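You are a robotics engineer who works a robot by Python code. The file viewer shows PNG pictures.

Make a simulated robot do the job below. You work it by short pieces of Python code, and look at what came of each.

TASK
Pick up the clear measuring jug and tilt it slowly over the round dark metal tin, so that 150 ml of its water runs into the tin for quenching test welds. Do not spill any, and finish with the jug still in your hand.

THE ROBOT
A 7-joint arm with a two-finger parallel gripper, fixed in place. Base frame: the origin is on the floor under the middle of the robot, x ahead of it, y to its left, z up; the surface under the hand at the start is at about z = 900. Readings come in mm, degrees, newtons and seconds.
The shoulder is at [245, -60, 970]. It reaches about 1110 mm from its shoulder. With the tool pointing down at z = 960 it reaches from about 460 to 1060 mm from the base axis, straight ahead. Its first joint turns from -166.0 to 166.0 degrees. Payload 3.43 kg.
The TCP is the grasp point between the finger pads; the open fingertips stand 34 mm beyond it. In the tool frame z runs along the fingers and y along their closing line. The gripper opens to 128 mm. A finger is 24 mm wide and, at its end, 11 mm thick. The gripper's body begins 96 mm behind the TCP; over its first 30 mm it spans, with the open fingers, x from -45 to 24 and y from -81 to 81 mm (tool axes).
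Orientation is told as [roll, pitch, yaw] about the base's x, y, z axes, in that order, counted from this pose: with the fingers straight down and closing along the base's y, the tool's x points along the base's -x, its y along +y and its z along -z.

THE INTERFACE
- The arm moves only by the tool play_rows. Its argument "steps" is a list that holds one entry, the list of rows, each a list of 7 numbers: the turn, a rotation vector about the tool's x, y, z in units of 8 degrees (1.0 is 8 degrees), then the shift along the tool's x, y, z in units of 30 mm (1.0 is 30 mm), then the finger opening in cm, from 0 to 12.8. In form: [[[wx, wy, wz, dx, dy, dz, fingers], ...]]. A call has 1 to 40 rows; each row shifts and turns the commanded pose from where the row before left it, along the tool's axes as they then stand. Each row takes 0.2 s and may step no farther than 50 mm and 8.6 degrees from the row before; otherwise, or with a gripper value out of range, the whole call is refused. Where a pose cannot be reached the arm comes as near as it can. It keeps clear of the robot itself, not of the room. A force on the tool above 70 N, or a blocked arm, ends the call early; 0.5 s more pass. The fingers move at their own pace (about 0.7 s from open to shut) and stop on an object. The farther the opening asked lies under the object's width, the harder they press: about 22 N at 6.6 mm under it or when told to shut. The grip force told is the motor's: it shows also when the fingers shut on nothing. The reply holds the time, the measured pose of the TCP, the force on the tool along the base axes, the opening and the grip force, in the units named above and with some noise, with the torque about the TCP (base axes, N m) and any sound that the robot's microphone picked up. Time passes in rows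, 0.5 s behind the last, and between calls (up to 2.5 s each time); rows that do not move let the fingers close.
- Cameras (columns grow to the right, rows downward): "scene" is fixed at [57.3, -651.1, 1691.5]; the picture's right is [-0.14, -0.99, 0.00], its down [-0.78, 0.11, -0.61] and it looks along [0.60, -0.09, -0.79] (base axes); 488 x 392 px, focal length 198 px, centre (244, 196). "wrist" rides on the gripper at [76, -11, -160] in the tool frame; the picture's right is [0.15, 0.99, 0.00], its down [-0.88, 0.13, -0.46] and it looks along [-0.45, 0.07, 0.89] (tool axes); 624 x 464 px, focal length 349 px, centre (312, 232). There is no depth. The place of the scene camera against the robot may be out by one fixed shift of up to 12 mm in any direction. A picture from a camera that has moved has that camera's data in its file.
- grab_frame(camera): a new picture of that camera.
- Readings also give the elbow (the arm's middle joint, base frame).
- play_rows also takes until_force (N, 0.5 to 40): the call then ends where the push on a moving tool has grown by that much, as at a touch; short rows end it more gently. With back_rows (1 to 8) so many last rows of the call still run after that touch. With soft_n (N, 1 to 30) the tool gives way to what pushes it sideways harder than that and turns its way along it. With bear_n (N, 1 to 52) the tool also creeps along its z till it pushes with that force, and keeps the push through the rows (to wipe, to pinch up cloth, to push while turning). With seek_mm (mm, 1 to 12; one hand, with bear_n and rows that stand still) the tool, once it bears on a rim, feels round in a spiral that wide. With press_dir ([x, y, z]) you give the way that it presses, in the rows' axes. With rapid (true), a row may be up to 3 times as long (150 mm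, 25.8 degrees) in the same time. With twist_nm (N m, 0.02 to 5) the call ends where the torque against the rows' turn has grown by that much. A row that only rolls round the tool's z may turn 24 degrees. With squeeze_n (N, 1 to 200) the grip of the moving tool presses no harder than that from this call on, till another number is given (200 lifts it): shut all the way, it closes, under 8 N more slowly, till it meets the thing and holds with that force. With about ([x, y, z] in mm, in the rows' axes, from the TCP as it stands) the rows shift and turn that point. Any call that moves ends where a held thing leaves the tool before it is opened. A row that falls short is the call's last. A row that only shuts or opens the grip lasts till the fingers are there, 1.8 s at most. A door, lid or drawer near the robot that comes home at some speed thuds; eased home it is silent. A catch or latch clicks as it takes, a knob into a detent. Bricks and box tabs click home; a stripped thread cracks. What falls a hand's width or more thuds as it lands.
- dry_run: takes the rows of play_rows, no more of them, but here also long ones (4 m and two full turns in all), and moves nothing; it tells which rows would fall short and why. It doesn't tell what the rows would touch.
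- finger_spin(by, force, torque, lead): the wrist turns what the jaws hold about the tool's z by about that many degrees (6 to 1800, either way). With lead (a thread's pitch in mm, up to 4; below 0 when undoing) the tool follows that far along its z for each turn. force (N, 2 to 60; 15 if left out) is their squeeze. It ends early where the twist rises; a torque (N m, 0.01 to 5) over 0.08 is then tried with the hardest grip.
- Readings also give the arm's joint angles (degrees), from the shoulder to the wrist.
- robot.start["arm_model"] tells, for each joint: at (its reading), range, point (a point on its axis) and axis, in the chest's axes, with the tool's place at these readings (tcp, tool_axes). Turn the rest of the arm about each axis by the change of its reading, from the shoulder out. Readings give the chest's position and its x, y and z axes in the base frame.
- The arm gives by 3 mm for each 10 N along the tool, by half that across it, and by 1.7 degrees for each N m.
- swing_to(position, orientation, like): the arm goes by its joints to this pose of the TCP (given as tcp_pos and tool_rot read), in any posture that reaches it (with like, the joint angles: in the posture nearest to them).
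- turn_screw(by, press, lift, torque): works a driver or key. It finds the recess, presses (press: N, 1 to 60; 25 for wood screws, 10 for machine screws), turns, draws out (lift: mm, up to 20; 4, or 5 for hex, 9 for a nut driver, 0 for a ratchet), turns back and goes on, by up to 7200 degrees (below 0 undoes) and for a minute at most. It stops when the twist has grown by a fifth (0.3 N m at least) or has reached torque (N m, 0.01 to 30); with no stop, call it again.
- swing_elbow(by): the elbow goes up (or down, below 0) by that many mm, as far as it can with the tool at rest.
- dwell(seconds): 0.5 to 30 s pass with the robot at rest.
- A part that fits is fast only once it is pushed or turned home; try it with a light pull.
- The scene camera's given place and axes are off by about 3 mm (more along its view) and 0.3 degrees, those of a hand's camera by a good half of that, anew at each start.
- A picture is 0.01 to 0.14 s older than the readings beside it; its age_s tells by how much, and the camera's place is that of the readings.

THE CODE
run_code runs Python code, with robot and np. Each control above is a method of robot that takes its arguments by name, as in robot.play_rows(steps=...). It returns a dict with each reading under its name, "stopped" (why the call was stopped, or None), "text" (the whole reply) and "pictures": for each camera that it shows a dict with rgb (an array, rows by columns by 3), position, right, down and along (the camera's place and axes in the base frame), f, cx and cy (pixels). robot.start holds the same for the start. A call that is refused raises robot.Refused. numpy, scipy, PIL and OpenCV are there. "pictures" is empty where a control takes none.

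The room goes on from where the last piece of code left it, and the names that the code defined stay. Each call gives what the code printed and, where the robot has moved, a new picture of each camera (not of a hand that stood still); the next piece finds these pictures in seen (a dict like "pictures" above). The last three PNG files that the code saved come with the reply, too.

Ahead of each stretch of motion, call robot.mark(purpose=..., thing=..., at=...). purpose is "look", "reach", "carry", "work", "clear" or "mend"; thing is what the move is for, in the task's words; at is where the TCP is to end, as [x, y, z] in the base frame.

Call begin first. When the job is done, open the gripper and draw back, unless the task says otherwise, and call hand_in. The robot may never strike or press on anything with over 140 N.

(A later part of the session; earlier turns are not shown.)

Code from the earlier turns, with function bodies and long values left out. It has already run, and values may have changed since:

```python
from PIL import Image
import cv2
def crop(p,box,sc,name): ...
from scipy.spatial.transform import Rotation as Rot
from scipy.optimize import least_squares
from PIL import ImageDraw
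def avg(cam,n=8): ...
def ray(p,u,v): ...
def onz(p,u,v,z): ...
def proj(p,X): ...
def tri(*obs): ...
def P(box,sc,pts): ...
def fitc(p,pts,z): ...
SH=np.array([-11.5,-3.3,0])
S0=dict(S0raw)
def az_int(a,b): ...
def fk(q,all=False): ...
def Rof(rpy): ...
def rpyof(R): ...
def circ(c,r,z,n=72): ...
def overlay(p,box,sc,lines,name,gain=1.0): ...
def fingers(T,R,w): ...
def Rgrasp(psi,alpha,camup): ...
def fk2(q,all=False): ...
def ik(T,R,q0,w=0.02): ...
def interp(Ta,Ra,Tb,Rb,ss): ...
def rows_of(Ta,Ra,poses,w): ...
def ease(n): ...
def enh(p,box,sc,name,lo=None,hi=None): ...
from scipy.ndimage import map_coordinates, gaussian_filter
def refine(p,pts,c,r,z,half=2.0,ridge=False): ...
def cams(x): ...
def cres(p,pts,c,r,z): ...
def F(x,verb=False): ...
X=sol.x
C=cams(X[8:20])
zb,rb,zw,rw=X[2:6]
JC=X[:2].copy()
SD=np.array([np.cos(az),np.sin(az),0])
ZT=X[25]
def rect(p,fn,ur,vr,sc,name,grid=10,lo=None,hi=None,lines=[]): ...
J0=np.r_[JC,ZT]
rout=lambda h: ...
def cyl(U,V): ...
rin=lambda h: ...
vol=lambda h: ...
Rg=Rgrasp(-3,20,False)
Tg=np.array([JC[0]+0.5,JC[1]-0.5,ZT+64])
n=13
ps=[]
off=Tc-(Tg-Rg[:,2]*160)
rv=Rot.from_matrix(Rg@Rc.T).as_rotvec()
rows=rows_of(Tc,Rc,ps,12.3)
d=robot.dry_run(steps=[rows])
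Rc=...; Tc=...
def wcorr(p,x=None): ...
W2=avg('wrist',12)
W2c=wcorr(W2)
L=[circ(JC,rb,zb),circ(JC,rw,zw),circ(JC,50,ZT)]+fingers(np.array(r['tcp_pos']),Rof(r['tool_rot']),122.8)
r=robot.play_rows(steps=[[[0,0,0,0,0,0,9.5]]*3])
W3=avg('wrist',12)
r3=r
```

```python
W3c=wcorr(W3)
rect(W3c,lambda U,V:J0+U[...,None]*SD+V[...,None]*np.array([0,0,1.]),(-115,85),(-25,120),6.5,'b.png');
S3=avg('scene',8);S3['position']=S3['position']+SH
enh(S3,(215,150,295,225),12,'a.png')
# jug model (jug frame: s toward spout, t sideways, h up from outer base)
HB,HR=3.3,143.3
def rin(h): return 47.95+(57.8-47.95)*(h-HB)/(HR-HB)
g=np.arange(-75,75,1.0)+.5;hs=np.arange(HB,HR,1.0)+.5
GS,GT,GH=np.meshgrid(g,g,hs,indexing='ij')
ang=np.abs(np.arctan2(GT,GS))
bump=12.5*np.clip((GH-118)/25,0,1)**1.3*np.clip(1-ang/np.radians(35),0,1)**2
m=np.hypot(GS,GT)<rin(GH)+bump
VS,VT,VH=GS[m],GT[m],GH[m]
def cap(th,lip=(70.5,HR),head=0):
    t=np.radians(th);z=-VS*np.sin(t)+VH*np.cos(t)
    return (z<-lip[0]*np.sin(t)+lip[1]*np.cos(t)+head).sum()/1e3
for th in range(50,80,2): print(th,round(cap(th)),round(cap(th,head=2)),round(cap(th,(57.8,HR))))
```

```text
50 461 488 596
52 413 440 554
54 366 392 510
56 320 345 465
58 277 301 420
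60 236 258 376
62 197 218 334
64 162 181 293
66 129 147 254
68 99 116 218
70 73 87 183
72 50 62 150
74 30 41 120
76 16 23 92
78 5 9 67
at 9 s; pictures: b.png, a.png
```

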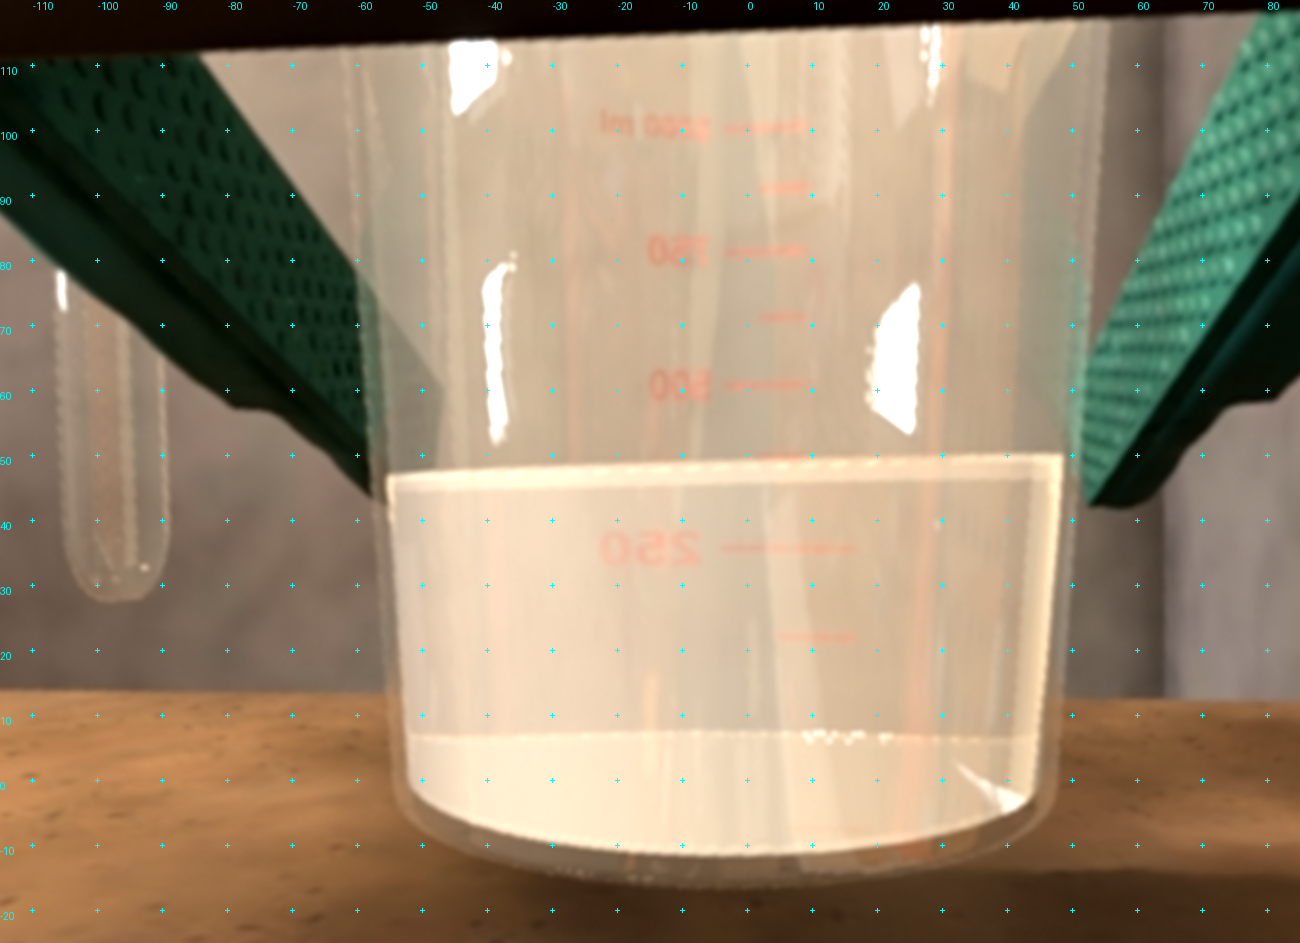

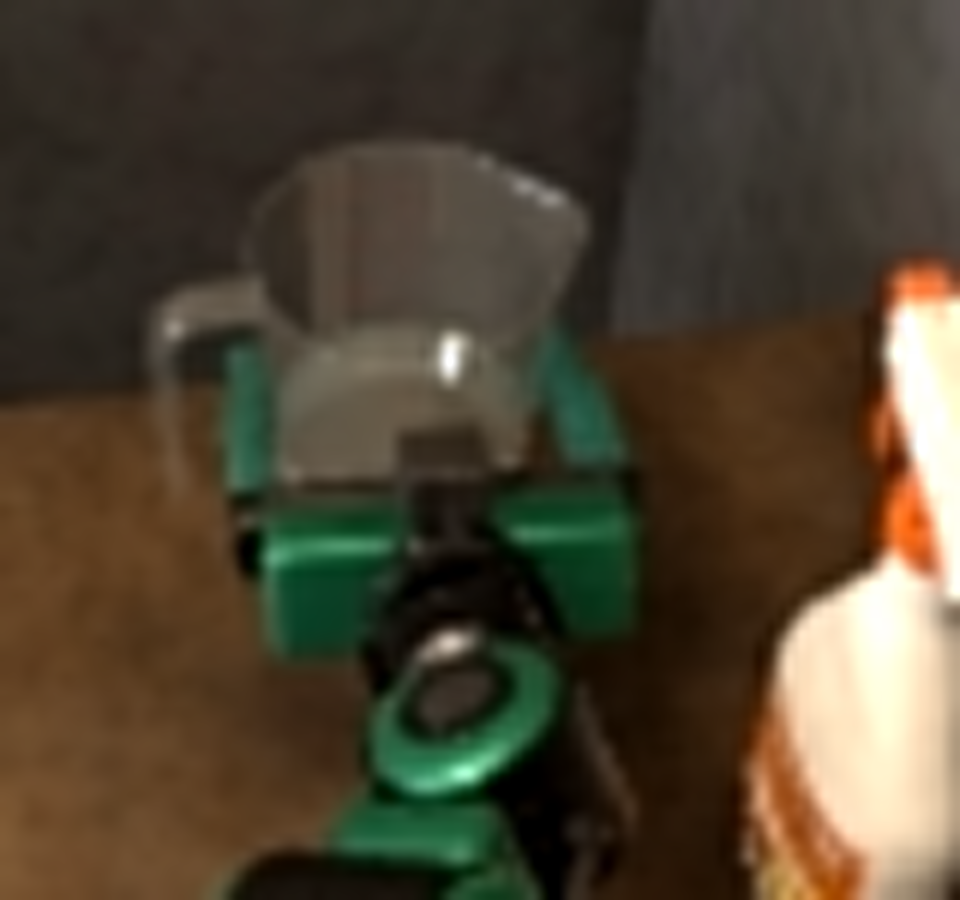

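```python
TIN=np.array([606.8,-440.0]);TINZ=990.5;TINR=79.5
Tm=np.array(r3['tcp_pos']);Rm=Rof(r3['tool_rot'])
RJ=np.stack([SD,np.cross([0,0,1],SD),[0,0,1.]],1);PJ=np.array([673,-763.5,901.8])
RJt=Rm.T@RJ;PJt=Rm.T@(PJ-Tm)   # jug in tool
LIP=np.array([71.5,0,143.3])
def tool_for(lip,azd,th):
    Rj=Rot.from_euler('ZY',[azd,th],degrees=True).as_matrix()
    R=Rj@RJt.T;return np.array(lip)-Rj@LIP-R@PJt,R
def box(a,b,st=4):
    return np.stack(np.meshgrid(*[np.linspace(x,y,int(abs(y-x)/st)+2) for x,y in zip(a,b)]),-1).reshape(-1,3)
hand={'fing':np.vstack([box((-12,-75,-96),(12,-57,-5)),box((-12,-71,-5),(12,-57,34)),box((-12,57,-96),(12,75,34))]),
      'body':box((-45,-81,-175),(26,81,-96),6),'cam':box((55,-35,-205),(110,13,-148),6),'wrist':box((-55,-55,-310),(55,55,-175),10)}
A_,H_=np.meshgrid(np.radians(np.arange(0,360,4)),np.arange(0,144,3.))
a_=np.abs((A_+np.pi)%(2*np.pi)-np.pi);rr=50+10*H_/143+13*H_/143*np.clip(1-a_/0.6,0,1)
jugpts=np.stack([rr*np.cos(A_),rr*np.sin(A_),H_],-1).reshape(-1,3)
def clear(T,R):
    o={}
    for k,v in {**hand,'jug':jugpts@RJt.T+PJt}.items():
        Q=v@R.T+T;rad=np.linalg.norm(Q[:,:2]-TIN,axis=1)
        o[k]=round(float(min(np.hypot(rad-TINR,np.maximum(Q[:,2]-TINZ,0)).min(),Q[:,2].min()-901.5)))
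    return o
q3=np.array(r3['joint angles'])
for azd in (-88,-72,-60):
  sd=np.array([np.cos(np.radians(azd)),np.sin(np.radians(azd))])
  for offs,z in [(-22,1040),(-30,1035)]:
    for th in (50,55,62,70):
        T,R=tool_for([*(TIN+offs*sd),z],azd,th);q,e=ik(T,R,np.array([-40,-55,-90,135,-15,15,-10.]))
        print(azd,offs,z,th,T.round(0),clear(T,R),q.round(0))
for azd,nm in ((-88,'a.png'),(-70,'b.png')):
    sd=np.array([np.cos(np.radians(azd)),np.sin(np.radians(azd))])
    T,R=tool_for([*(TIN-25*sd),1040],azd,60)
    Q=np.vstack([hand['fing'][::7],hand['body'][::17],hand['wrist'][::5],(jugpts@RJt.T+PJt)[::9]])@R.T+T
    im=Image.fromarray(S0['rgb'].astype(np.uint8)).crop((90,140,250,290)).resize((800,750),Image.BICUBIC);d=ImageDraw.Draw(im)
    for u in (proj(S0,Q)-[90,140])*5: d.point(tuple(u),fill='cyan')
    im.save(nm)
```

```text
-88 -22 1040 50 [ 600. -313. 1041.] {'fing': 0, 'body': 35, 'cam': 91, 'wrist': 114, 'jug': 11} [-37. -53. -85. 144. -16.  10. -15.]
-88 -22 1040 55 [ 600. -313. 1050.] {'fing': 2, 'body': 37, 'cam': 103, 'wrist': 114, 'jug': 18} [-37. -54. -84. 143. -17.  12. -10.]
-88 -22 1040 62 [ 600. -315. 1063.] {'fing': 11, 'body': 40, 'cam': 120, 'wrist': 114, 'jug': 27} [-37. -55. -84. 142. -18.  15.  -2.]
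-88 -22 1040 70 [ 600. -319. 1077.] {'fing': 21, 'body': 42, 'cam': 137, 'wrist': 112, 'jug': 36} [-38. -56. -84. 140. -20.  17.   6.]
-88 -30 1035 50 [ 599. -305. 1036.] {'fing': 1, 'body': 34, 'cam': 86, 'wrist': 110, 'jug': 11} [-37. -53. -85. 146. -16.   9. -16.]
-88 -30 1035 55 [ 599. -305. 1045.] {'fing': 3, 'body': 35, 'cam': 98, 'wrist': 112, 'jug': 17} [-37. -54. -85. 145. -17.  11. -10.]
-88 -30 1035 62 [ 599. -307. 1058.] {'fing': 11, 'body': 37, 'cam': 115, 'wrist': 111, 'jug': 25} [-37. -55. -84. 143. -18.  13.  -3.]
-88 -30 1035 70 [ 599. -311. 1072.] {'fing': 20, 'body': 39, 'cam': 135, 'wrist': 109, 'jug': 33} [-38. -56. -84. 141. -20.  16.   5.]
-72 -22 1040 50 [ 565. -320. 1041.] {'fing': 0, 'body': 35, 'cam': 91, 'wrist': 114, 'jug': 11} [-38. -58. -89. 135. -19.  35. -21.]
-72 -22 1040 55 [ 565. -320. 1050.] {'fing': 2, 'body': 37, 'cam': 103, 'wrist': 114, 'jug': 18} [-39. -59. -89. 134. -19.  36. -15.]
-72 -22 1040 62 [ 565. -322. 1063.] {'fing': 11, 'body': 40, 'cam': 120, 'wrist': 114, 'jug': 27} [-40. -60. -88. 132. -20.  38.  -7.]
-72 -22 1040 70 [ 567. -326. 1077.] {'fing': 21, 'body': 42, 'cam': 137, 'wrist': 112, 'jug': 36} [-41. -62. -87. 130. -21.  40.   3.]
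-72 -30 1035 50 [ 562. -312. 1036.] {'fing': 1, 'body': 34, 'cam': 86, 'wrist': 110, 'jug': 11} [-38. -58. -89. 137. -18.  34. -22.]
-72 -30 1035 55 [ 562. -313. 1045.] {'fing': 3, 'body': 35, 'cam': 98, 'wrist': 112, 'jug': 17} [-38. -59. -89. 135. -19.  36. -16.]
-72 -30 1035 62 [ 563. -314. 1058.] {'fing': 11, 'body': 37, 'cam': 115, 'wrist': 111, 'jug': 25} [-39. -60. -88. 134. -20.  38.  -7.]
-72 -30 1035 70 [ 564. -318. 1072.] {'fing': 20, 'body': 39, 'cam': 135, 'wrist': 109, 'jug': 33} [-40. -62. -87. 132. -21.  40.   2.]
-60 -22 1040 50 [ 541. -331. 1041.] {'fing': 0, 'body': 35, 'cam': 91, 'wrist': 114, 'jug': 11} [-42. -61. -92. 127. -21.  51. -23.]
-60 -22 1040 55 [ 541. -331. 1050.] {'fing': 2, 'body': 37, 'cam': 103, 'wrist': 114, 'jug': 18} [-43. -62. -91. 126. -21.  53. -17.]
-60 -22 1040 62 [ 542. -333. 1063.] {'fing': 11, 'body': 40, 'cam': 120, 'wrist': 114, 'jug': 27} [-44. -64. -90. 124. -22.  55.  -7.]
-60 -22 1040 70 [ 544. -337. 1077.] {'fing': 21, 'body': 42, 'cam': 137, 'wrist': 112, 'jug': 36} [-45. -67. -88. 122. -22.  57.   3.]
-60 -30 1035 50 [ 537. -324. 1036.] {'fing': 1, 'body': 34, 'cam': 86, 'wrist': 110, 'jug': 11} [-41. -61. -93. 128. -21.  51. -24.]
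-60 -30 1035 55 [ 537. -325. 1045.] {'fing': 3, 'body': 35, 'cam': 98, 'wrist': 112, 'jug': 17} [-42. -62. -91. 127. -21.  52. -17.]
-60 -30 1035 62 [ 538. -326. 1058.] {'fing': 11, 'body': 37, 'cam': 115, 'wrist': 111, 'jug': 25} [-43. -64. -90. 126. -22.  54.  -8.]
-60 -30 1035 70 [ 540. -330. 1072.] {'fing': 20, 'body': 39, 'cam': 135, 'wrist': 109, 'jug': 33} [-44. -67. -88. 124. -22.  56.   2.]
at 9 s; pictures: a.png, b.png
```

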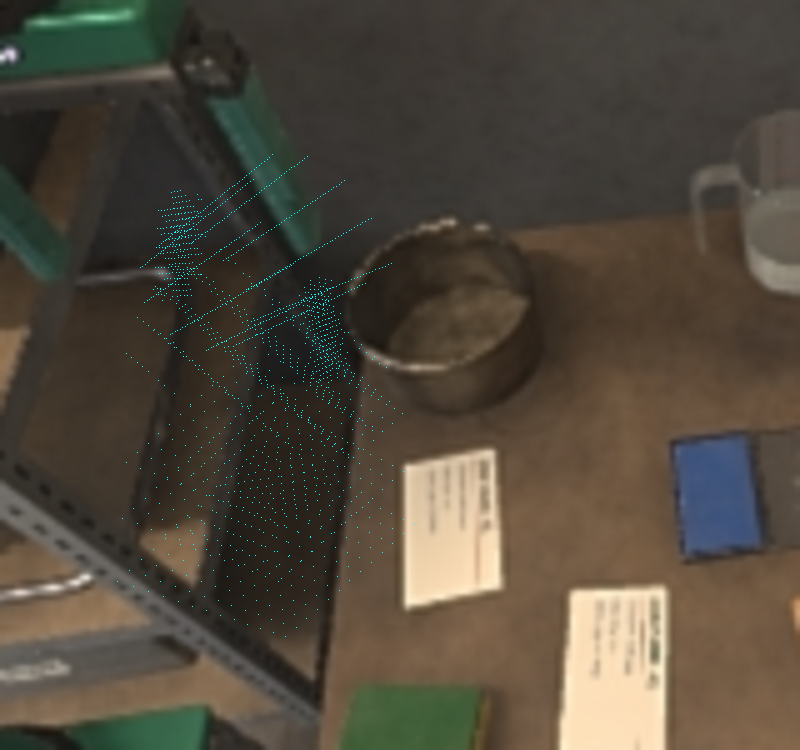

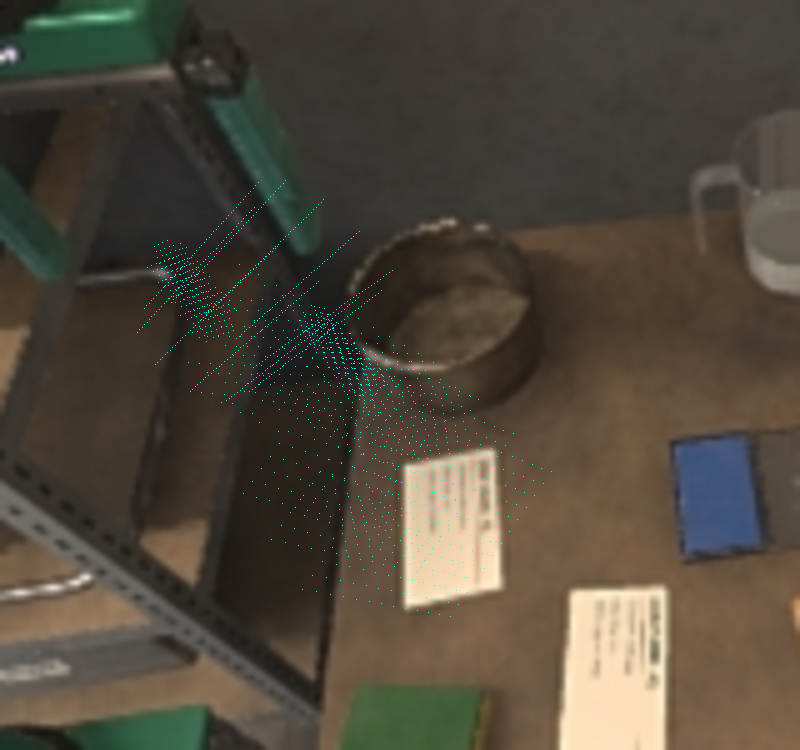

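```python
Tl=Tc+np.array([0,8,70.])
rows=rows_of(Tc,Rc,interp(Tc,Rc,Tl,Rc,ease(9)),9.5)
robot.mark(purpose='carry',thing='clear measuring jug',at=[float(x) for x in Tl])
r=robot.play_rows(steps=[rows]);print(r['text']);Tc=Tl.copy()
r4=robot.dwell(seconds=2);print(r4['text'])
W4=avg('wrist',12)
```

```text
time: 11.3
tcp_pos: [672.0, -758.1, 1035.3]
tool_rot: [-0.4, -70.1, -2.6]
ft_force: [0.5, 0.6, -4.7]
moment: [-0.04, 0.05, -0.01]
grip_width: 114.9
grip_force: 22.2
joint angles: [-69.9, -61.9, -111.5, 76.6, -13.2, 36.6, -63.7]
elbow: [139.0, -458.2, 1173.5]
joints allow a turn about the tool's z of: [270.0, -130.0]
chest position: [257.4, -0.6, 965.5]
chest axes: [[0.9999, 0.0001, -0.0138], [-0.0001, 1.0, 0.0002], [0.0138, -0.0002, 0.9999]]
time: 13.3
tcp_pos: [672.1, -758.1, 1035.2]
tool_rot: [-0.5, -70.1, -2.7]
ft_force: [-0.2, 1.1, -4.7]
mean force: [-0.04, -0.19, -5.0]
moment: [0.03, 0.03, 0.01]
grip_width: 114.9
grip_force: 22.3
joint angles: [-69.9, -62.0, -111.5, 76.7, -13.2, 36.5, -63.7]
elbow: [139.0, -458.2, 1173.5]
chest position: [257.4, -0.6, 965.5]
chest axes: [[0.9999, 0.0001, -0.0138], [-0.0001, 1.0, 0.0002], [0.0138, -0.0002, 0.9999]]
at 13 s; pictures: scene, wrist
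```

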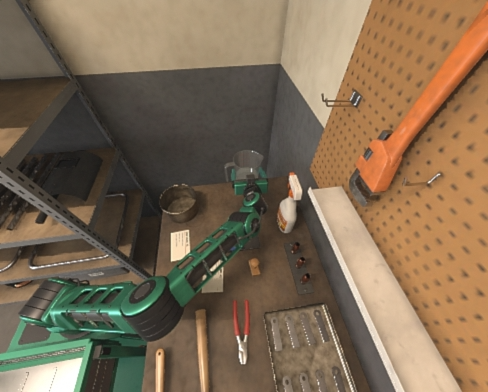

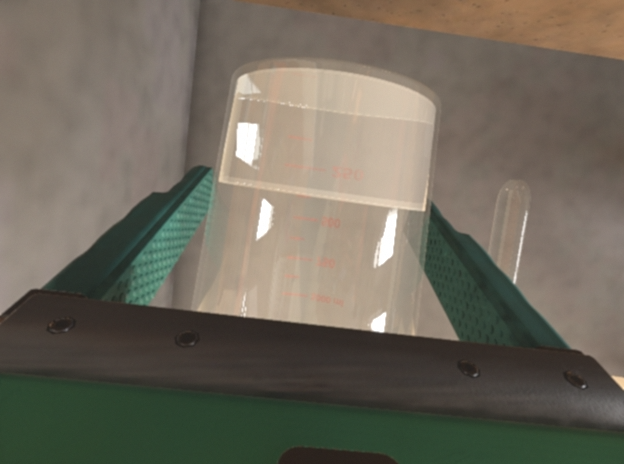

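```python
W4c=wcorr(W4);T4=np.array(r4['tcp_pos']);R4=Rof(r4['tool_rot'])
enh(W4,(205,45,455,325),4.5,'a.png')
a=W4['rgb'];rd=(a[...,0]-a[...,1])[120:310,260:380]
Image.fromarray(np.clip((cv2.resize(rd,None,fx=6,fy=6,interpolation=cv2.INTER_CUBIC)-12)*8,0,255).astype(np.uint8)).save('b.png')
for offs in (-25,-35,-42):
    sd=np.array([np.cos(np.radians(-72)),np.sin(np.radians(-72))]);o=[]
    for th in (0,15,30,40,45,50,55,58,62,66,70):
        for z in range(1170,1000,-2):
            if min(clear(*tool_for([*(TIN+offs*sd),z],-72,th)).values())<12: break
        o.append((th,z+2))
    print(offs,o)
```

```text
-25 [(0, 1146), (15, 1136), (30, 1094), (40, 1080), (45, 1068), (50, 1058), (55, 1050), (58, 1046), (62, 1040), (66, 1034), (70, 1030)]
-35 [(0, 1146), (15, 1122), (30, 1094), (40, 1070), (45, 1060), (50, 1052), (55, 1044), (58, 1038), (62, 1028), (66, 1016), (70, 1014)]
-42 [(0, 1146), (15, 1108), (30, 1086), (40, 1062), (45, 1054), (50, 1044), (55, 1024), (58, 1022), (62, 1018), (66, 1014), (70, 1012)]
at 13 s; pictures: a.png, b.png
```

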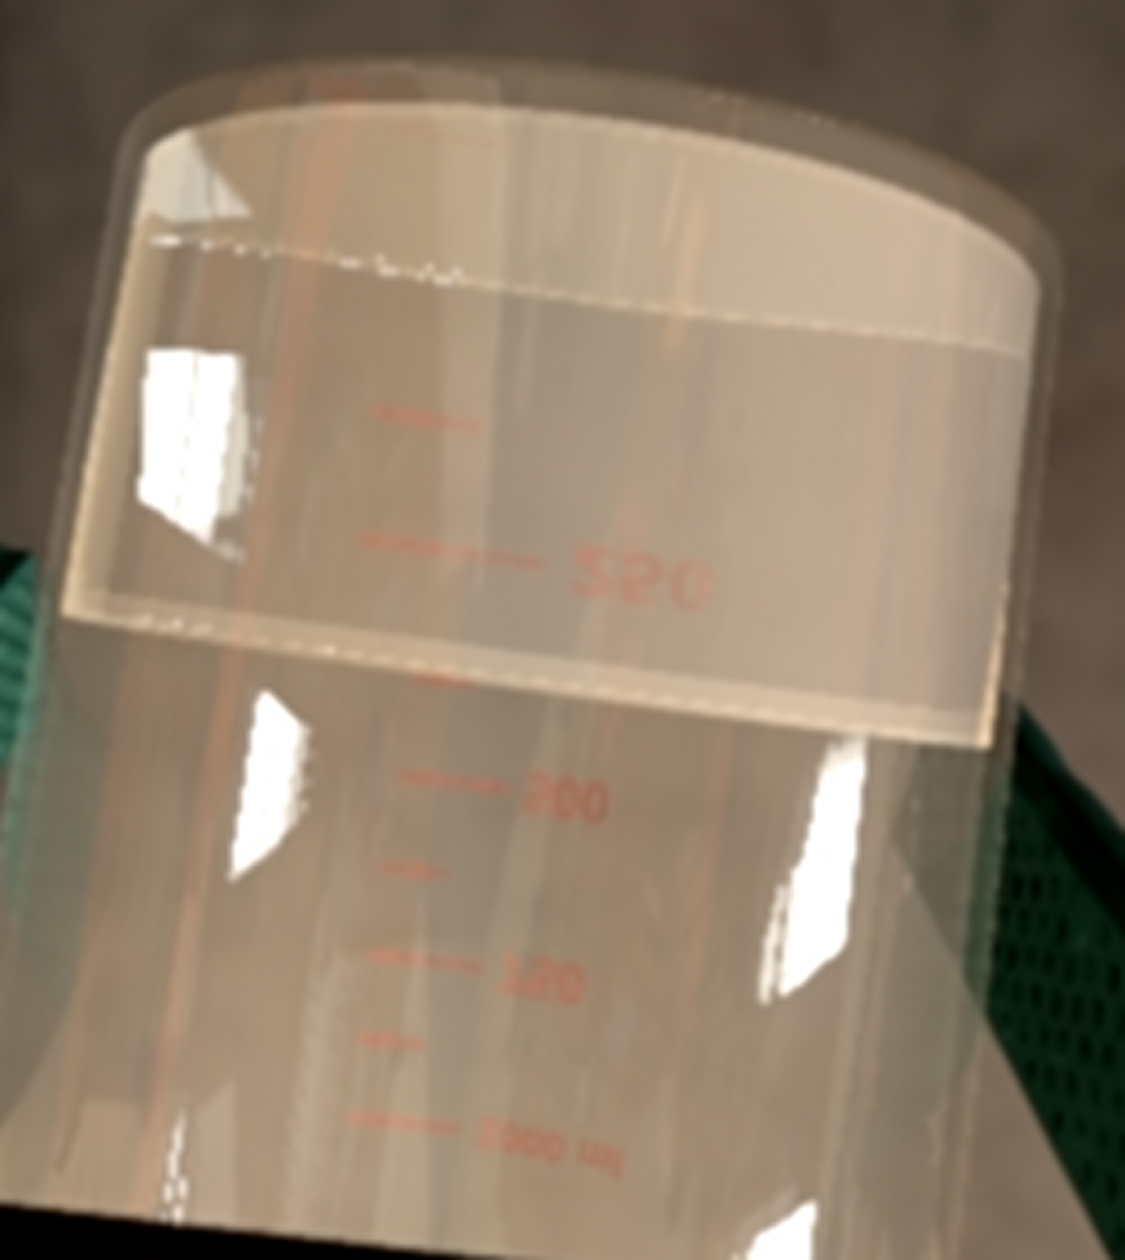

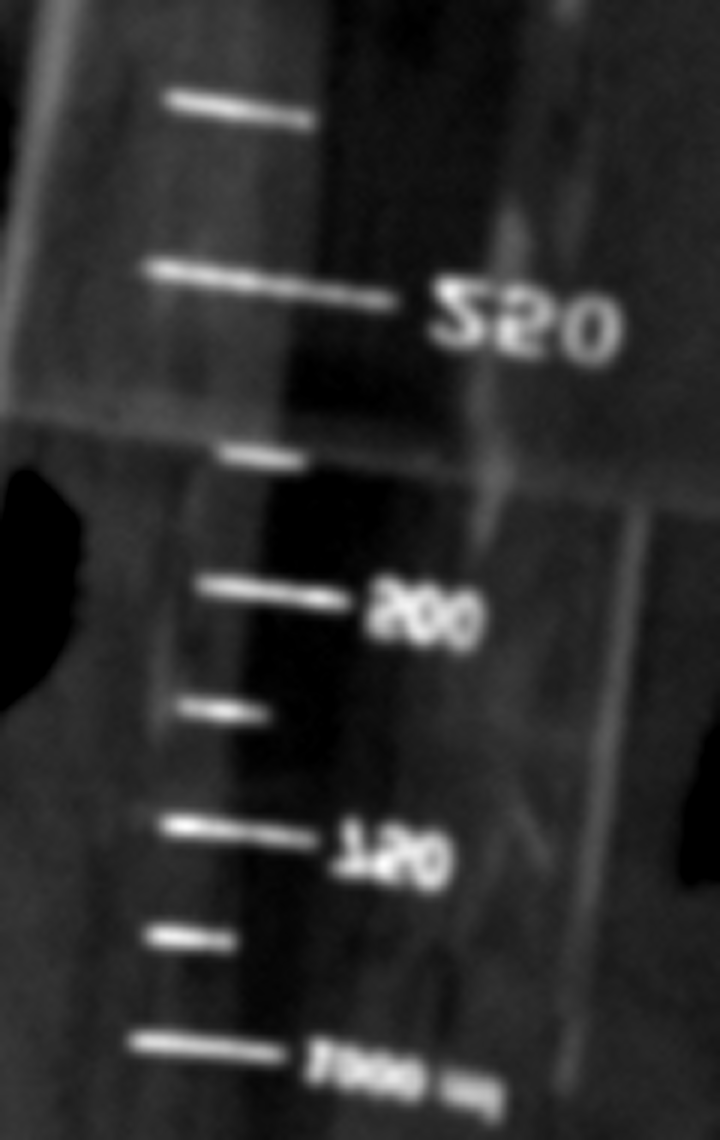

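```python
B4=(205,45)
def edge(p,q,n,half=1.5):
    g=gaussian_filter(np.asarray(p['rgb'],float).mean(2),0.4);n=np.array(n,float);n/=np.linalg.norm(n);t=np.array([-n[1],n[0]])
    s=np.linspace(-half,half,61)
    prof=np.mean([map_coordinates(g,[q[1]+s*n[1]+k*t[1]-.5,q[0]+s*n[0]+k*t[0]-.5],order=3) for k in(-2,-1,0,1,2)],0)
    return np.array(q)+s[np.argmax(np.abs(np.gradient(prof)))]*n
bot=[edge(W4,q,n) for q,n in zip(P(B4,4.5,[(200,127),(270,109),(400,101),(540,109),(650,127),(760,153),(860,182),(950,217),(1010,255)]),[(.4,1),(.15,1),(0,1),(-.12,1),(-.2,1),(-.27,1),(-.35,1),(-.5,1),(-.8,1)])]
lef=[edge(W4,q,(1,.18)) for q in P(B4,4.5,[(128,260),(112,345),(97,425),(82,505),(69,575)])]
rig=[edge(W4,q,(1,.1)) for q in P(B4,4.5,[(1036,320),(1028,400),(1019,480),(1011,560),(1002,640),(995,710)])]
top=[edge(W4,q,(-.14,1)) for q in P(B4,4.5,[(90,622),(270,649),(380,665),(520,685),(640,702),(760,718),(900,737),(970,745)])]
olef=[edge(W4,q,(1,.18)) for q in P(B4,4.5,[(108,220),(88,330),(68,440)])]
orig=[edge(W4,q,(1,.1)) for q in P(B4,4.5,[(1057,340),(1044,470),(1031,600),(1010,800),(998,920)])]
marks=list(zip([375,500,625,750,875,1000],P((260,120),6,[(262,457),(240,590),(222,711),(205,828),(190,938),(175,1045)])))
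Acam=np.stack([W4c['right'],W4c['down'],W4c['along']],1)
CAM=dict(W4,position=np.zeros(3),right=np.array([1.,0,0]),down=np.array([0,1.,0]),along=np.array([0,0,1.]))
RJc0=Acam.T@R4@RJt;PJc0=Acam.T@(T4+R4@PJt-W4c['position'])
def jugcam(x,p=None):
    R=RJc0@Rot.from_rotvec(np.radians([x[3],x[4],0])).as_matrix();Pp=PJc0+RJc0@x[:3]
    return dict(p or W4,position=-R.T@Pp,right=R[0],down=R[1],along=R[2])
def silres(cam,q,r0,k):
    o,d=ray(cam,*q);t=np.arange(120,240,.25);Q=o+t[:,None]*d
    return (np.hypot(Q[:,0],Q[:,1])-(r0+k*(Q[:,2]-HB))).min()
def hofV(V,r0,k): return HB+((r0**3+3*k*V*1e3/np.pi)**(1/3)-r0)/k
def G(x,verb=False):
    cam=jugcam(x);r0,k,w=x[5:8]
    e1=cres(cam,bot,(0,0),r0,HB)/.2
    e2=np.array([silres(cam,q,r0,k) for q in lef+rig])/.1
    e3=np.array([silres(cam,q,r0+w,k) for q in olef+orig])/.25
    e4=[]
    for V,q in marks:
        o,d=ray(cam,*q);h=hofV(V,r0,k);t=np.arange(190,270,.05);Q=o+t[:,None]*d
        i=np.argmin(np.abs(np.hypot(Q[:,0],Q[:,1])-(r0+w+k*(h-HB))))
        tt=np.interp(r0+w+k*(h-HB),np.hypot(Q[:,0],Q[:,1]),t);e4.append((o[2]+tt*d[2]-h)/.15)
    if verb: print(e1,e2,e3,np.array(e4),sep='\n')
    return np.r_[e1,e2,e3,e4,x[3]/.4,x[4]/.6,x[:3]/3]
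s4=least_squares(G,[0,0,0,0,0,48,.0704,2],loss='soft_l1');Y=s4.x;G(Y,True);print(list(Y.round(4)))
cam=jugcam(Y);print('cam in jug',cam['position'])
hw=[]
for q in top:
    o,d=ray(cam,*q);t=np.arange(100,260,.05);Q=o+t[:,None]*d;ins=np.hypot(Q[:,0],Q[:,1])<Y[5]+Y[6]*(Q[:,2]-HB)
    hw.append((Q[ins][0,2],Q[ins][-1,2]))
hw=np.array(hw);print(hw.T)
Vof=lambda h:np.pi*((Y[5]+Y[6]*(h-HB))**3-Y[5]**3)/(3e3*Y[6])
print(Vof(hw.mean(0)))
```

```text
[ 0.32  0.18 -0.54 -0.36  0.31  0.18 -0.36  0.48 -0.33]
[-2.42 -0.06  0.88  0.26 -0.1  -0.13  0.27 -0.74 -0.79  1.08  0.54]
[ 0.1   0.11 -0.06  0.07  0.06 -0.05 -0.18  0.04]
[-0.46  1.02 -0.82 -0.35 -0.46  1.67]
[np.float64(0.4191), np.float64(0.1756), np.float64(-2.2325), np.float64(-0.0546), np.float64(0.1054), np.float64(47.9929), np.float64(0.0703), np.float64(2.3333)]
cam in jug [  -1.37 -179.54   46.35]
[[48.93 48.94 48.89 49.02 49.02 49.02 48.98 49.02]
 [49.52 50.57 50.78 51.15 51.05 50.76 50.05 49.52]]
[353.13 365.08]
at 13 s; pictures: none, as the robot has not moved
```

```python
# update jug-in-tool from the fit
Rjc=RJc0@Rot.from_rotvec(np.radians([Y[3],Y[4],0])).as_matrix();Pjc=PJc0+RJc0@Y[:3]
RJt=R4.T@Acam@Rjc;PJt=R4.T@(W4c['position']+Acam@Pjc-T4);print(PJt)
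AZ=-72;sd=np.array([np.cos(np.radians(AZ)),np.sin(np.radians(AZ))])
Te,Re=tool_for([*(TIN-36*sd),1166],AZ,0)
n=24;ps=[]
rv=Rot.from_matrix(Re@Rc.T).as_rotvec()
P0,P3=Tc,Te;P1=P0+np.array([0,25,55]);P2=P0+(P3-P0)*0.3;P2[2]=P3[2]+4
for s in ease(n):
    ps.append(((1-s)**3*P0+3*s*(1-s)**2*P1+3*s*s*(1-s)*P2+s**3*P3,Rot.from_rotvec(rv*s).as_matrix()@Rc))
# re-time along arc length
ss=np.linspace(0,1,400)[:,None];Bz=(1-ss)**3*P0+3*ss*(1-ss)**2*P1+3*ss*ss*(1-ss)*P2+ss**3*P3
al=np.r_[0,np.cumsum(np.linalg.norm(np.diff(Bz,axis=0),axis=1))];al/=al[-1]
tt=np.linspace(0,1,n+1)[1:];mj=10*tt**3-15*tt**4+6*tt**5
ps=[(np.array([np.interp(s,al,Bz[:,k]) for k in range(3)]),Rot.from_rotvec(rv*s).as_matrix()@Rc) for s in mj]
cl=[min(clear(*p).values()) for p in ps];print(cl)
rows=rows_of(Tc,Rc,ps,9.5)
d=robot.dry_run(steps=[rows]);print(d['text'],Te)
if 'every row' in d['text'] and min(cl)>=20:
    robot.mark(purpose='carry',thing='clear measuring jug',at=[float(x) for x in Te])
    r=robot.play_rows(steps=[rows]);print(r['text']);Tc,Rc=Te.copy(),Re.copy();r5=r
    W5=avg('wrist',8);S5=avg('scene',8)
```

```text
[60.33  3.08 24.96]
[69, 70, 75, 82, 91, 99, 107, 112, 92, 63, 39, 33, 33, 34, 35, 36, 33, 33, 33, 32, 32, 32, 32, 32]
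every row is in reach [ 571.52 -341.23 1087.94]
time: 18.2
tcp_pos: [572.0, -339.4, 1086.8]
tool_rot: [-0.5, -69.8, 13.1]
ft_force: [-0.5, 0.1, -4.8]
moment: [-0.04, 0.02, -0.02]
grip_width: 114.8
grip_force: 21.6
joint angles: [-25.4, -43.2, -80.8, 136.2, -26.1, 23.7, -59.0]
elbow: [-14.3, -229.7, 1305.5]
joints allow a turn about the tool's z of: [230.0, -110.0]
chest position: [257.3, -0.5, 965.5]
chest axes: [[0.9999, 0.0, -0.0137], [0.0, 1.0, 0.0001], [0.0137, -0.0001, 0.9999]]
at 18 s; pictures: scene, wrist
```

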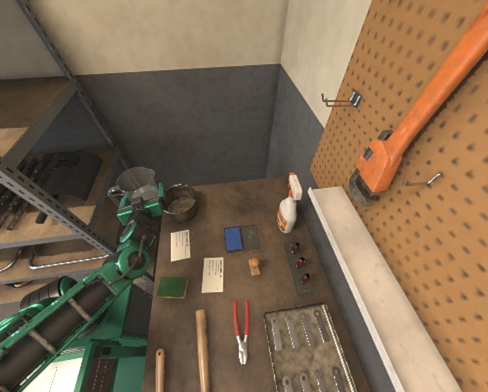

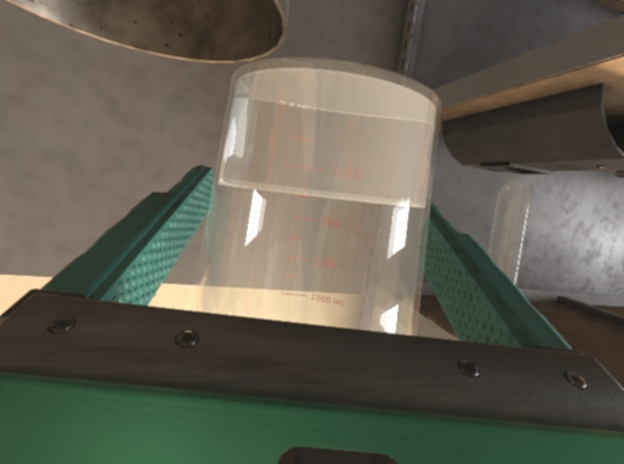

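```python
W5c=wcorr(W5);T5=np.array(r5['tcp_pos']);R5=Rof(r5['tool_rot'])
def scorr(p): return dict(C[2],rgb=p['rgb'])
def jug_lines(T,R):
    f=lambda Q:(np.atleast_2d(Q)@RJt.T+PJt)@R.T+T
    l=f(LIP)[0]
    return [f(circ((0,0),59,HR)),f(circ((0,0),50,0)),f(LIP),np.array([l,[l[0],l[1],903]])]
overlay(W5c,(0,0,330,120),4,[circ(TIN,78.5,TINZ)],'a.png')
overlay(scorr(S5),(100,155,210,245),10,[circ(TIN,78.5,TINZ)]+jug_lines(T5,R5),'b.png',1.4)
```

```text
at 18 s; pictures: a.png, b.png
```

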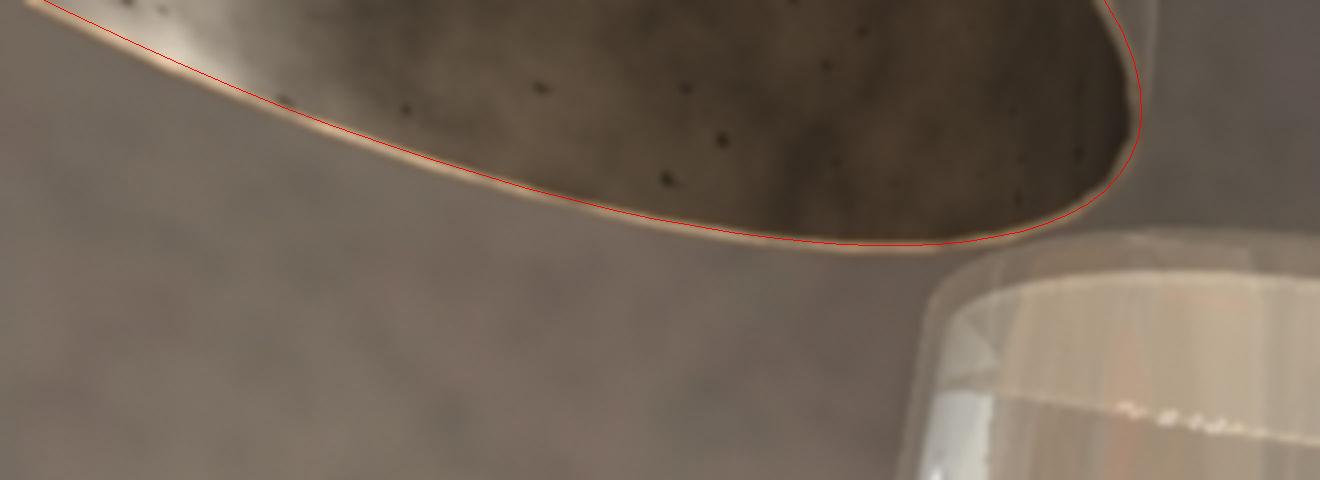

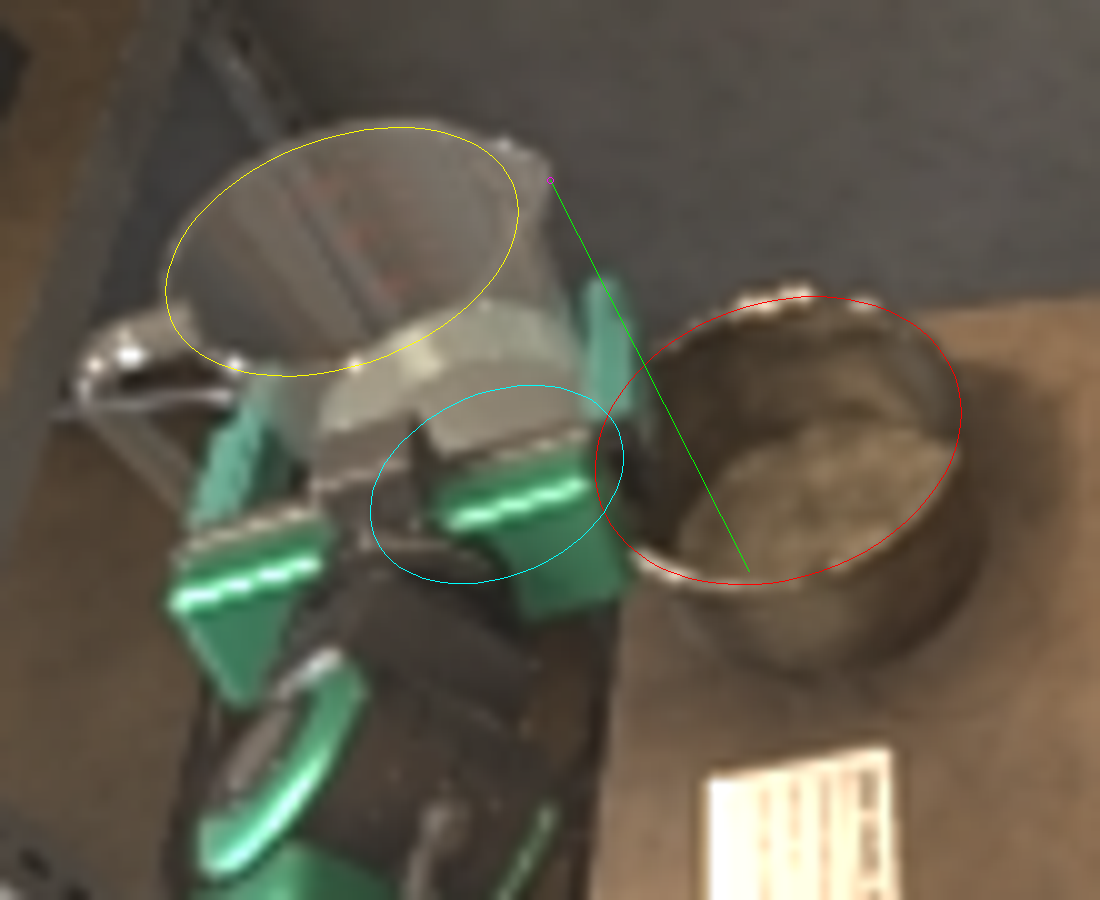

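```python
from scipy.interpolate import PchipInterpolator
zl=PchipInterpolator([0,15,30,40,50,55,58,62,66,72],[1166,1141,1107,1082,1057,1047,1042,1036,1031,1027])
def pose_th(th):
    offs=-36+2*min(th,40)/40
    return tool_for([*(TIN+offs*sd),float(zl(th))],AZ,th)
print([(th,min(clear(*pose_th(th)).values())) for th in range(0,73,4)])
print(robot.dry_run(steps=[rows_of(Tc,Rc,[pose_th(t) for t in range(4,73,4)],9.5)])['text'])
TH=0
def tilt(th,n,prof=None,hold=0):
    global TH,Tc,Rc
    prof=ease(n) if prof is None else prof
    ps=[pose_th(TH+(th-TH)*s) for s in prof]
    rows=rows_of(Tc,Rc,ps,9.5)+[[0,0,0,0,0,0,9.5]]*hold
    robot.mark(purpose='work',thing='clear measuring jug over the round dark metal tin',at=[float(x) for x in ps[-1][0]])
    r=robot.play_rows(steps=[rows]);Tc,Rc=ps[-1];TH=th
    return r
def state(r):
    T=np.array(r['tcp_pos']);R=Rof(r['tool_rot']);Rj=R@RJt
    print('t',r['time'],'stop',r['stopped'],'tilt',round(np.degrees(np.arccos(Rj[2,2])),2),'up in jug',Rj[2].round(3),'lip',T+R@(PJt+RJt@LIP),'F',r['ft_force'],r.get('mean force'),'w',r['grip_width'])
r=tilt(50,36);state(r)
r6=robot.dwell(seconds=3);state(r6);print(r6['text'])
W6=avg('wrist',12)
```

```text
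[(0, 32), (4, 29), (8, 24), (12, 22), (16, 23), (20, 28), (24, 33), (28, 30), (32, 25), (36, 21), (40, 21), (44, 20), (48, 18), (52, 16), (56, 15), (60, 14), (64, 14), (68, 16), (72, 18)]
every row is in reach
t 25.7 stop None tilt 49.81 up in jug [-0.76 -0.    0.65] lip [ 596.35 -407.03 1058.38] F [0.2, 0.3, -3.9] None w 114.8
t 28.8 stop None tilt 49.72 up in jug [-0.76 -0.    0.65] lip [ 596.52 -407.08 1058.55] F [0.6, 0.2, -5.1] [-0.04, -0.2, -4.99] w 114.8
time: 28.8
tcp_pos: [561.9, -308.9, 1060.6]
tool_rot: [69.2, -35.8, -47.3]
ft_force: [0.6, 0.2, -5.1]
mean force: [-0.04, -0.2, -4.99]
moment: [-0.05, 0.02, -0.01]
grip_width: 114.8
grip_force: 21.7
joint angles: [-35.8, -52.0, -89.1, 133.8, -27.6, 36.8, -16.0]
elbow: [-22.6, -307.1, 1252.7]
chest position: [257.3, -0.5, 965.5]
chest axes: [[0.9999, 0.0, -0.0137], [0.0, 1.0, 0.0001], [0.0137, -0.0001, 0.9999]]
at 29 s; pictures: scene, wrist
```

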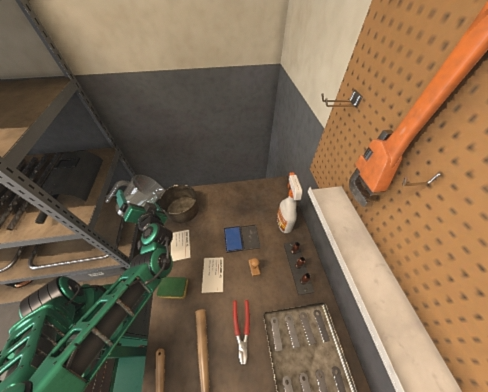

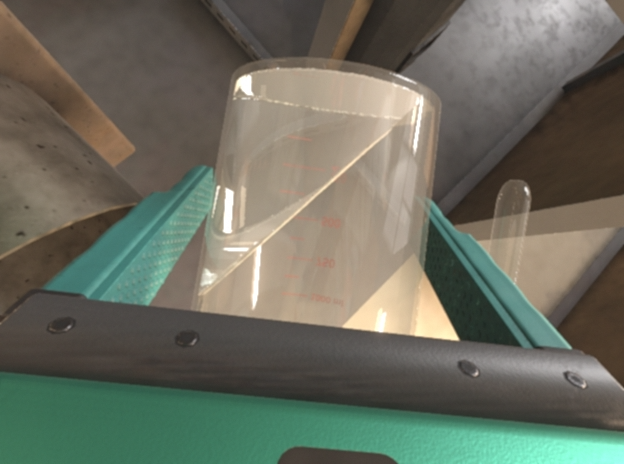

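```python
def waterline(V,up):
    z=VS*up[0]+VT*up[1]+VH*up[2];lev=np.partition(z,int(V*1e3))[int(V*1e3)]
    a=np.linspace(0,2*np.pi,181);c=np.cos(a)*up[0]+np.sin(a)*up[1];k=Y[6];r0=Y[5]-k*HB
    h=(lev-r0*c)/(up[2]+k*c);m=h>HB;rr=r0+k*h
    return np.stack([rr*np.cos(a),rr*np.sin(a),h],1)[m]
def show(W,r,Vs,name='a.png'):
    up=(Rof(r['tool_rot'])@RJt)[2]
    overlay(jugcam(Y,W),(170,45,455,335),4,[waterline(V,up) for V in Vs]+[circ((0,0),Y[5],HB)],name)
show(W6,r6,[350])
enh(W6,(170,45,455,335),4,'b.png')
```

```text
at 29 s; pictures: a.png, b.png
```

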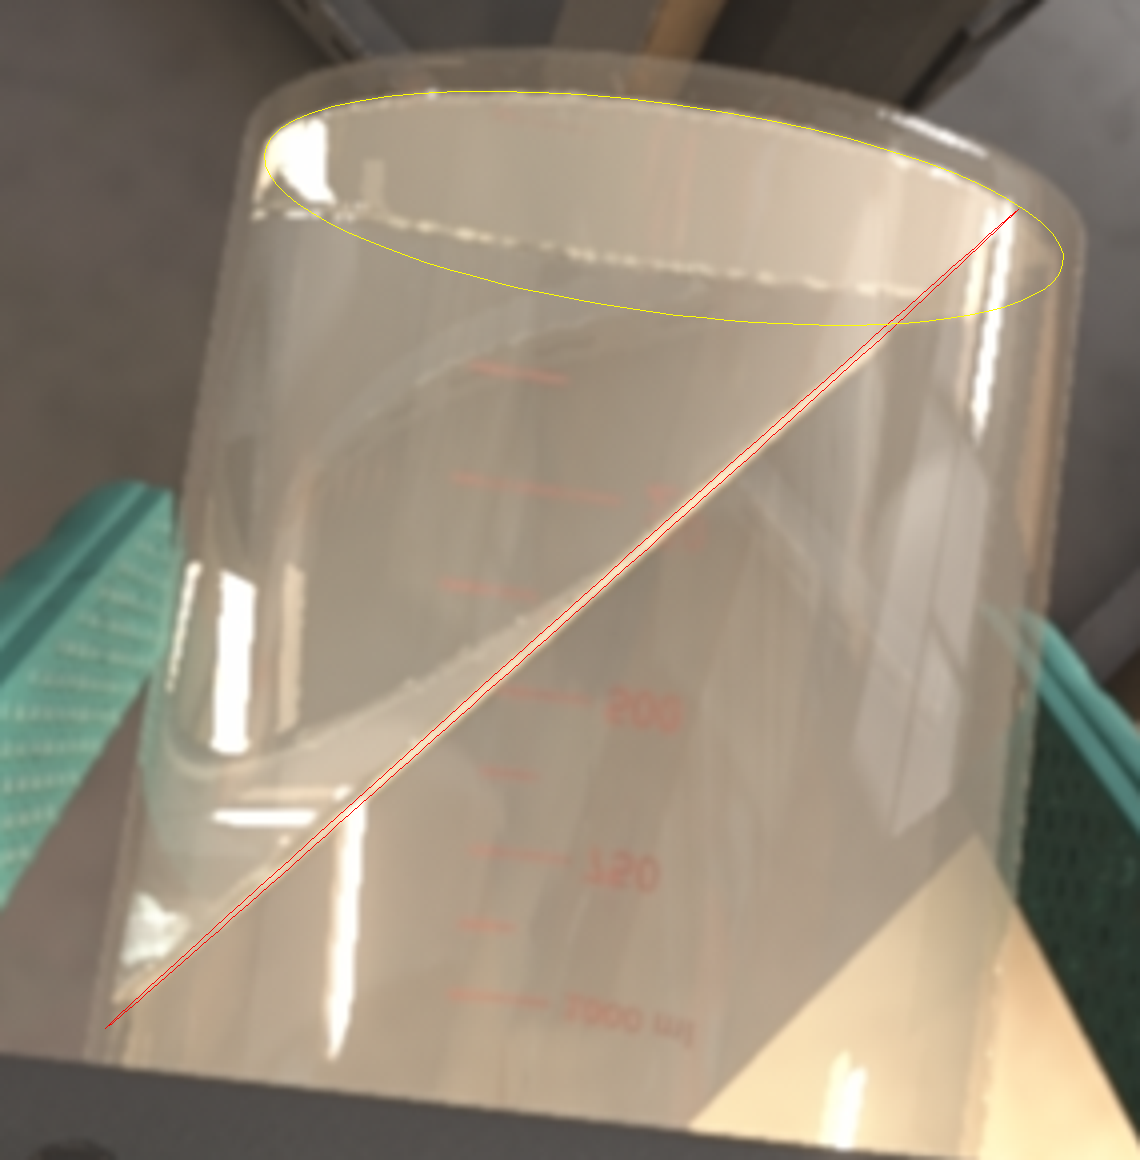

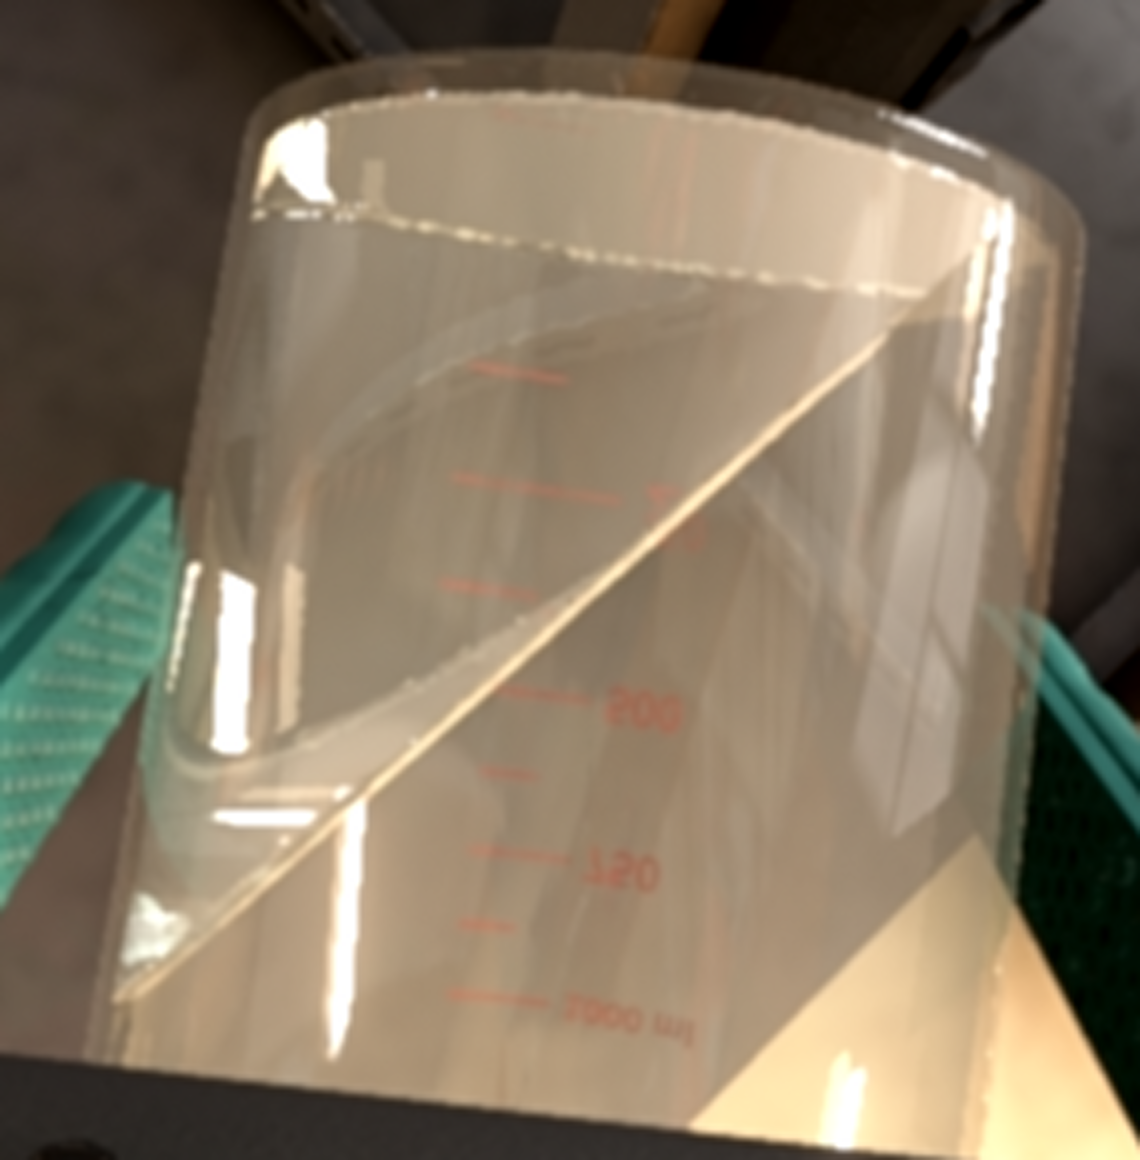

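```python
F0=4.995
def poured(r): return round((F0+r['mean force'][2])/9.81*1000,1)
r=tilt(60,32);state(r);Sp=r['pictures'].get('scene')
r7=robot.dwell(seconds=1);state(r7);print(poured(r7))
r7=robot.dwell(seconds=1);state(r7);print(poured(r7))
W7=avg('wrist',6);S7=avg('scene',6)
show(W7,r7,[350,300,250,200])
enh(S7,(100,160,210,240),10,'b.png')
if Sp is not None: enh(Sp,(100,160,210,240),10,'c.png')
```

```text
t 35.3 stop None tilt 59.92 up in jug [-0.86  0.    0.5 ] lip [ 597.14 -407.91 1039.16] F [-0.4, 0.3, -5.6] None w 114.8
t 36.4 stop None tilt 59.92 up in jug [-0.86  0.    0.5 ] lip [ 597.14 -407.91 1039.16] F [-0.5, -0.4, -4.5] [0.09, 0.08, -5.01] w 114.8
-1.5
t 37.5 stop None tilt 59.92 up in jug [-0.86  0.    0.5 ] lip [ 597.14 -407.91 1039.16] F [1.1, -0.3, -5.7] [-0.11, 0.19, -4.83] w 114.8
16.8
at 39 s; pictures: scene, wrist, a.png, b.png
```

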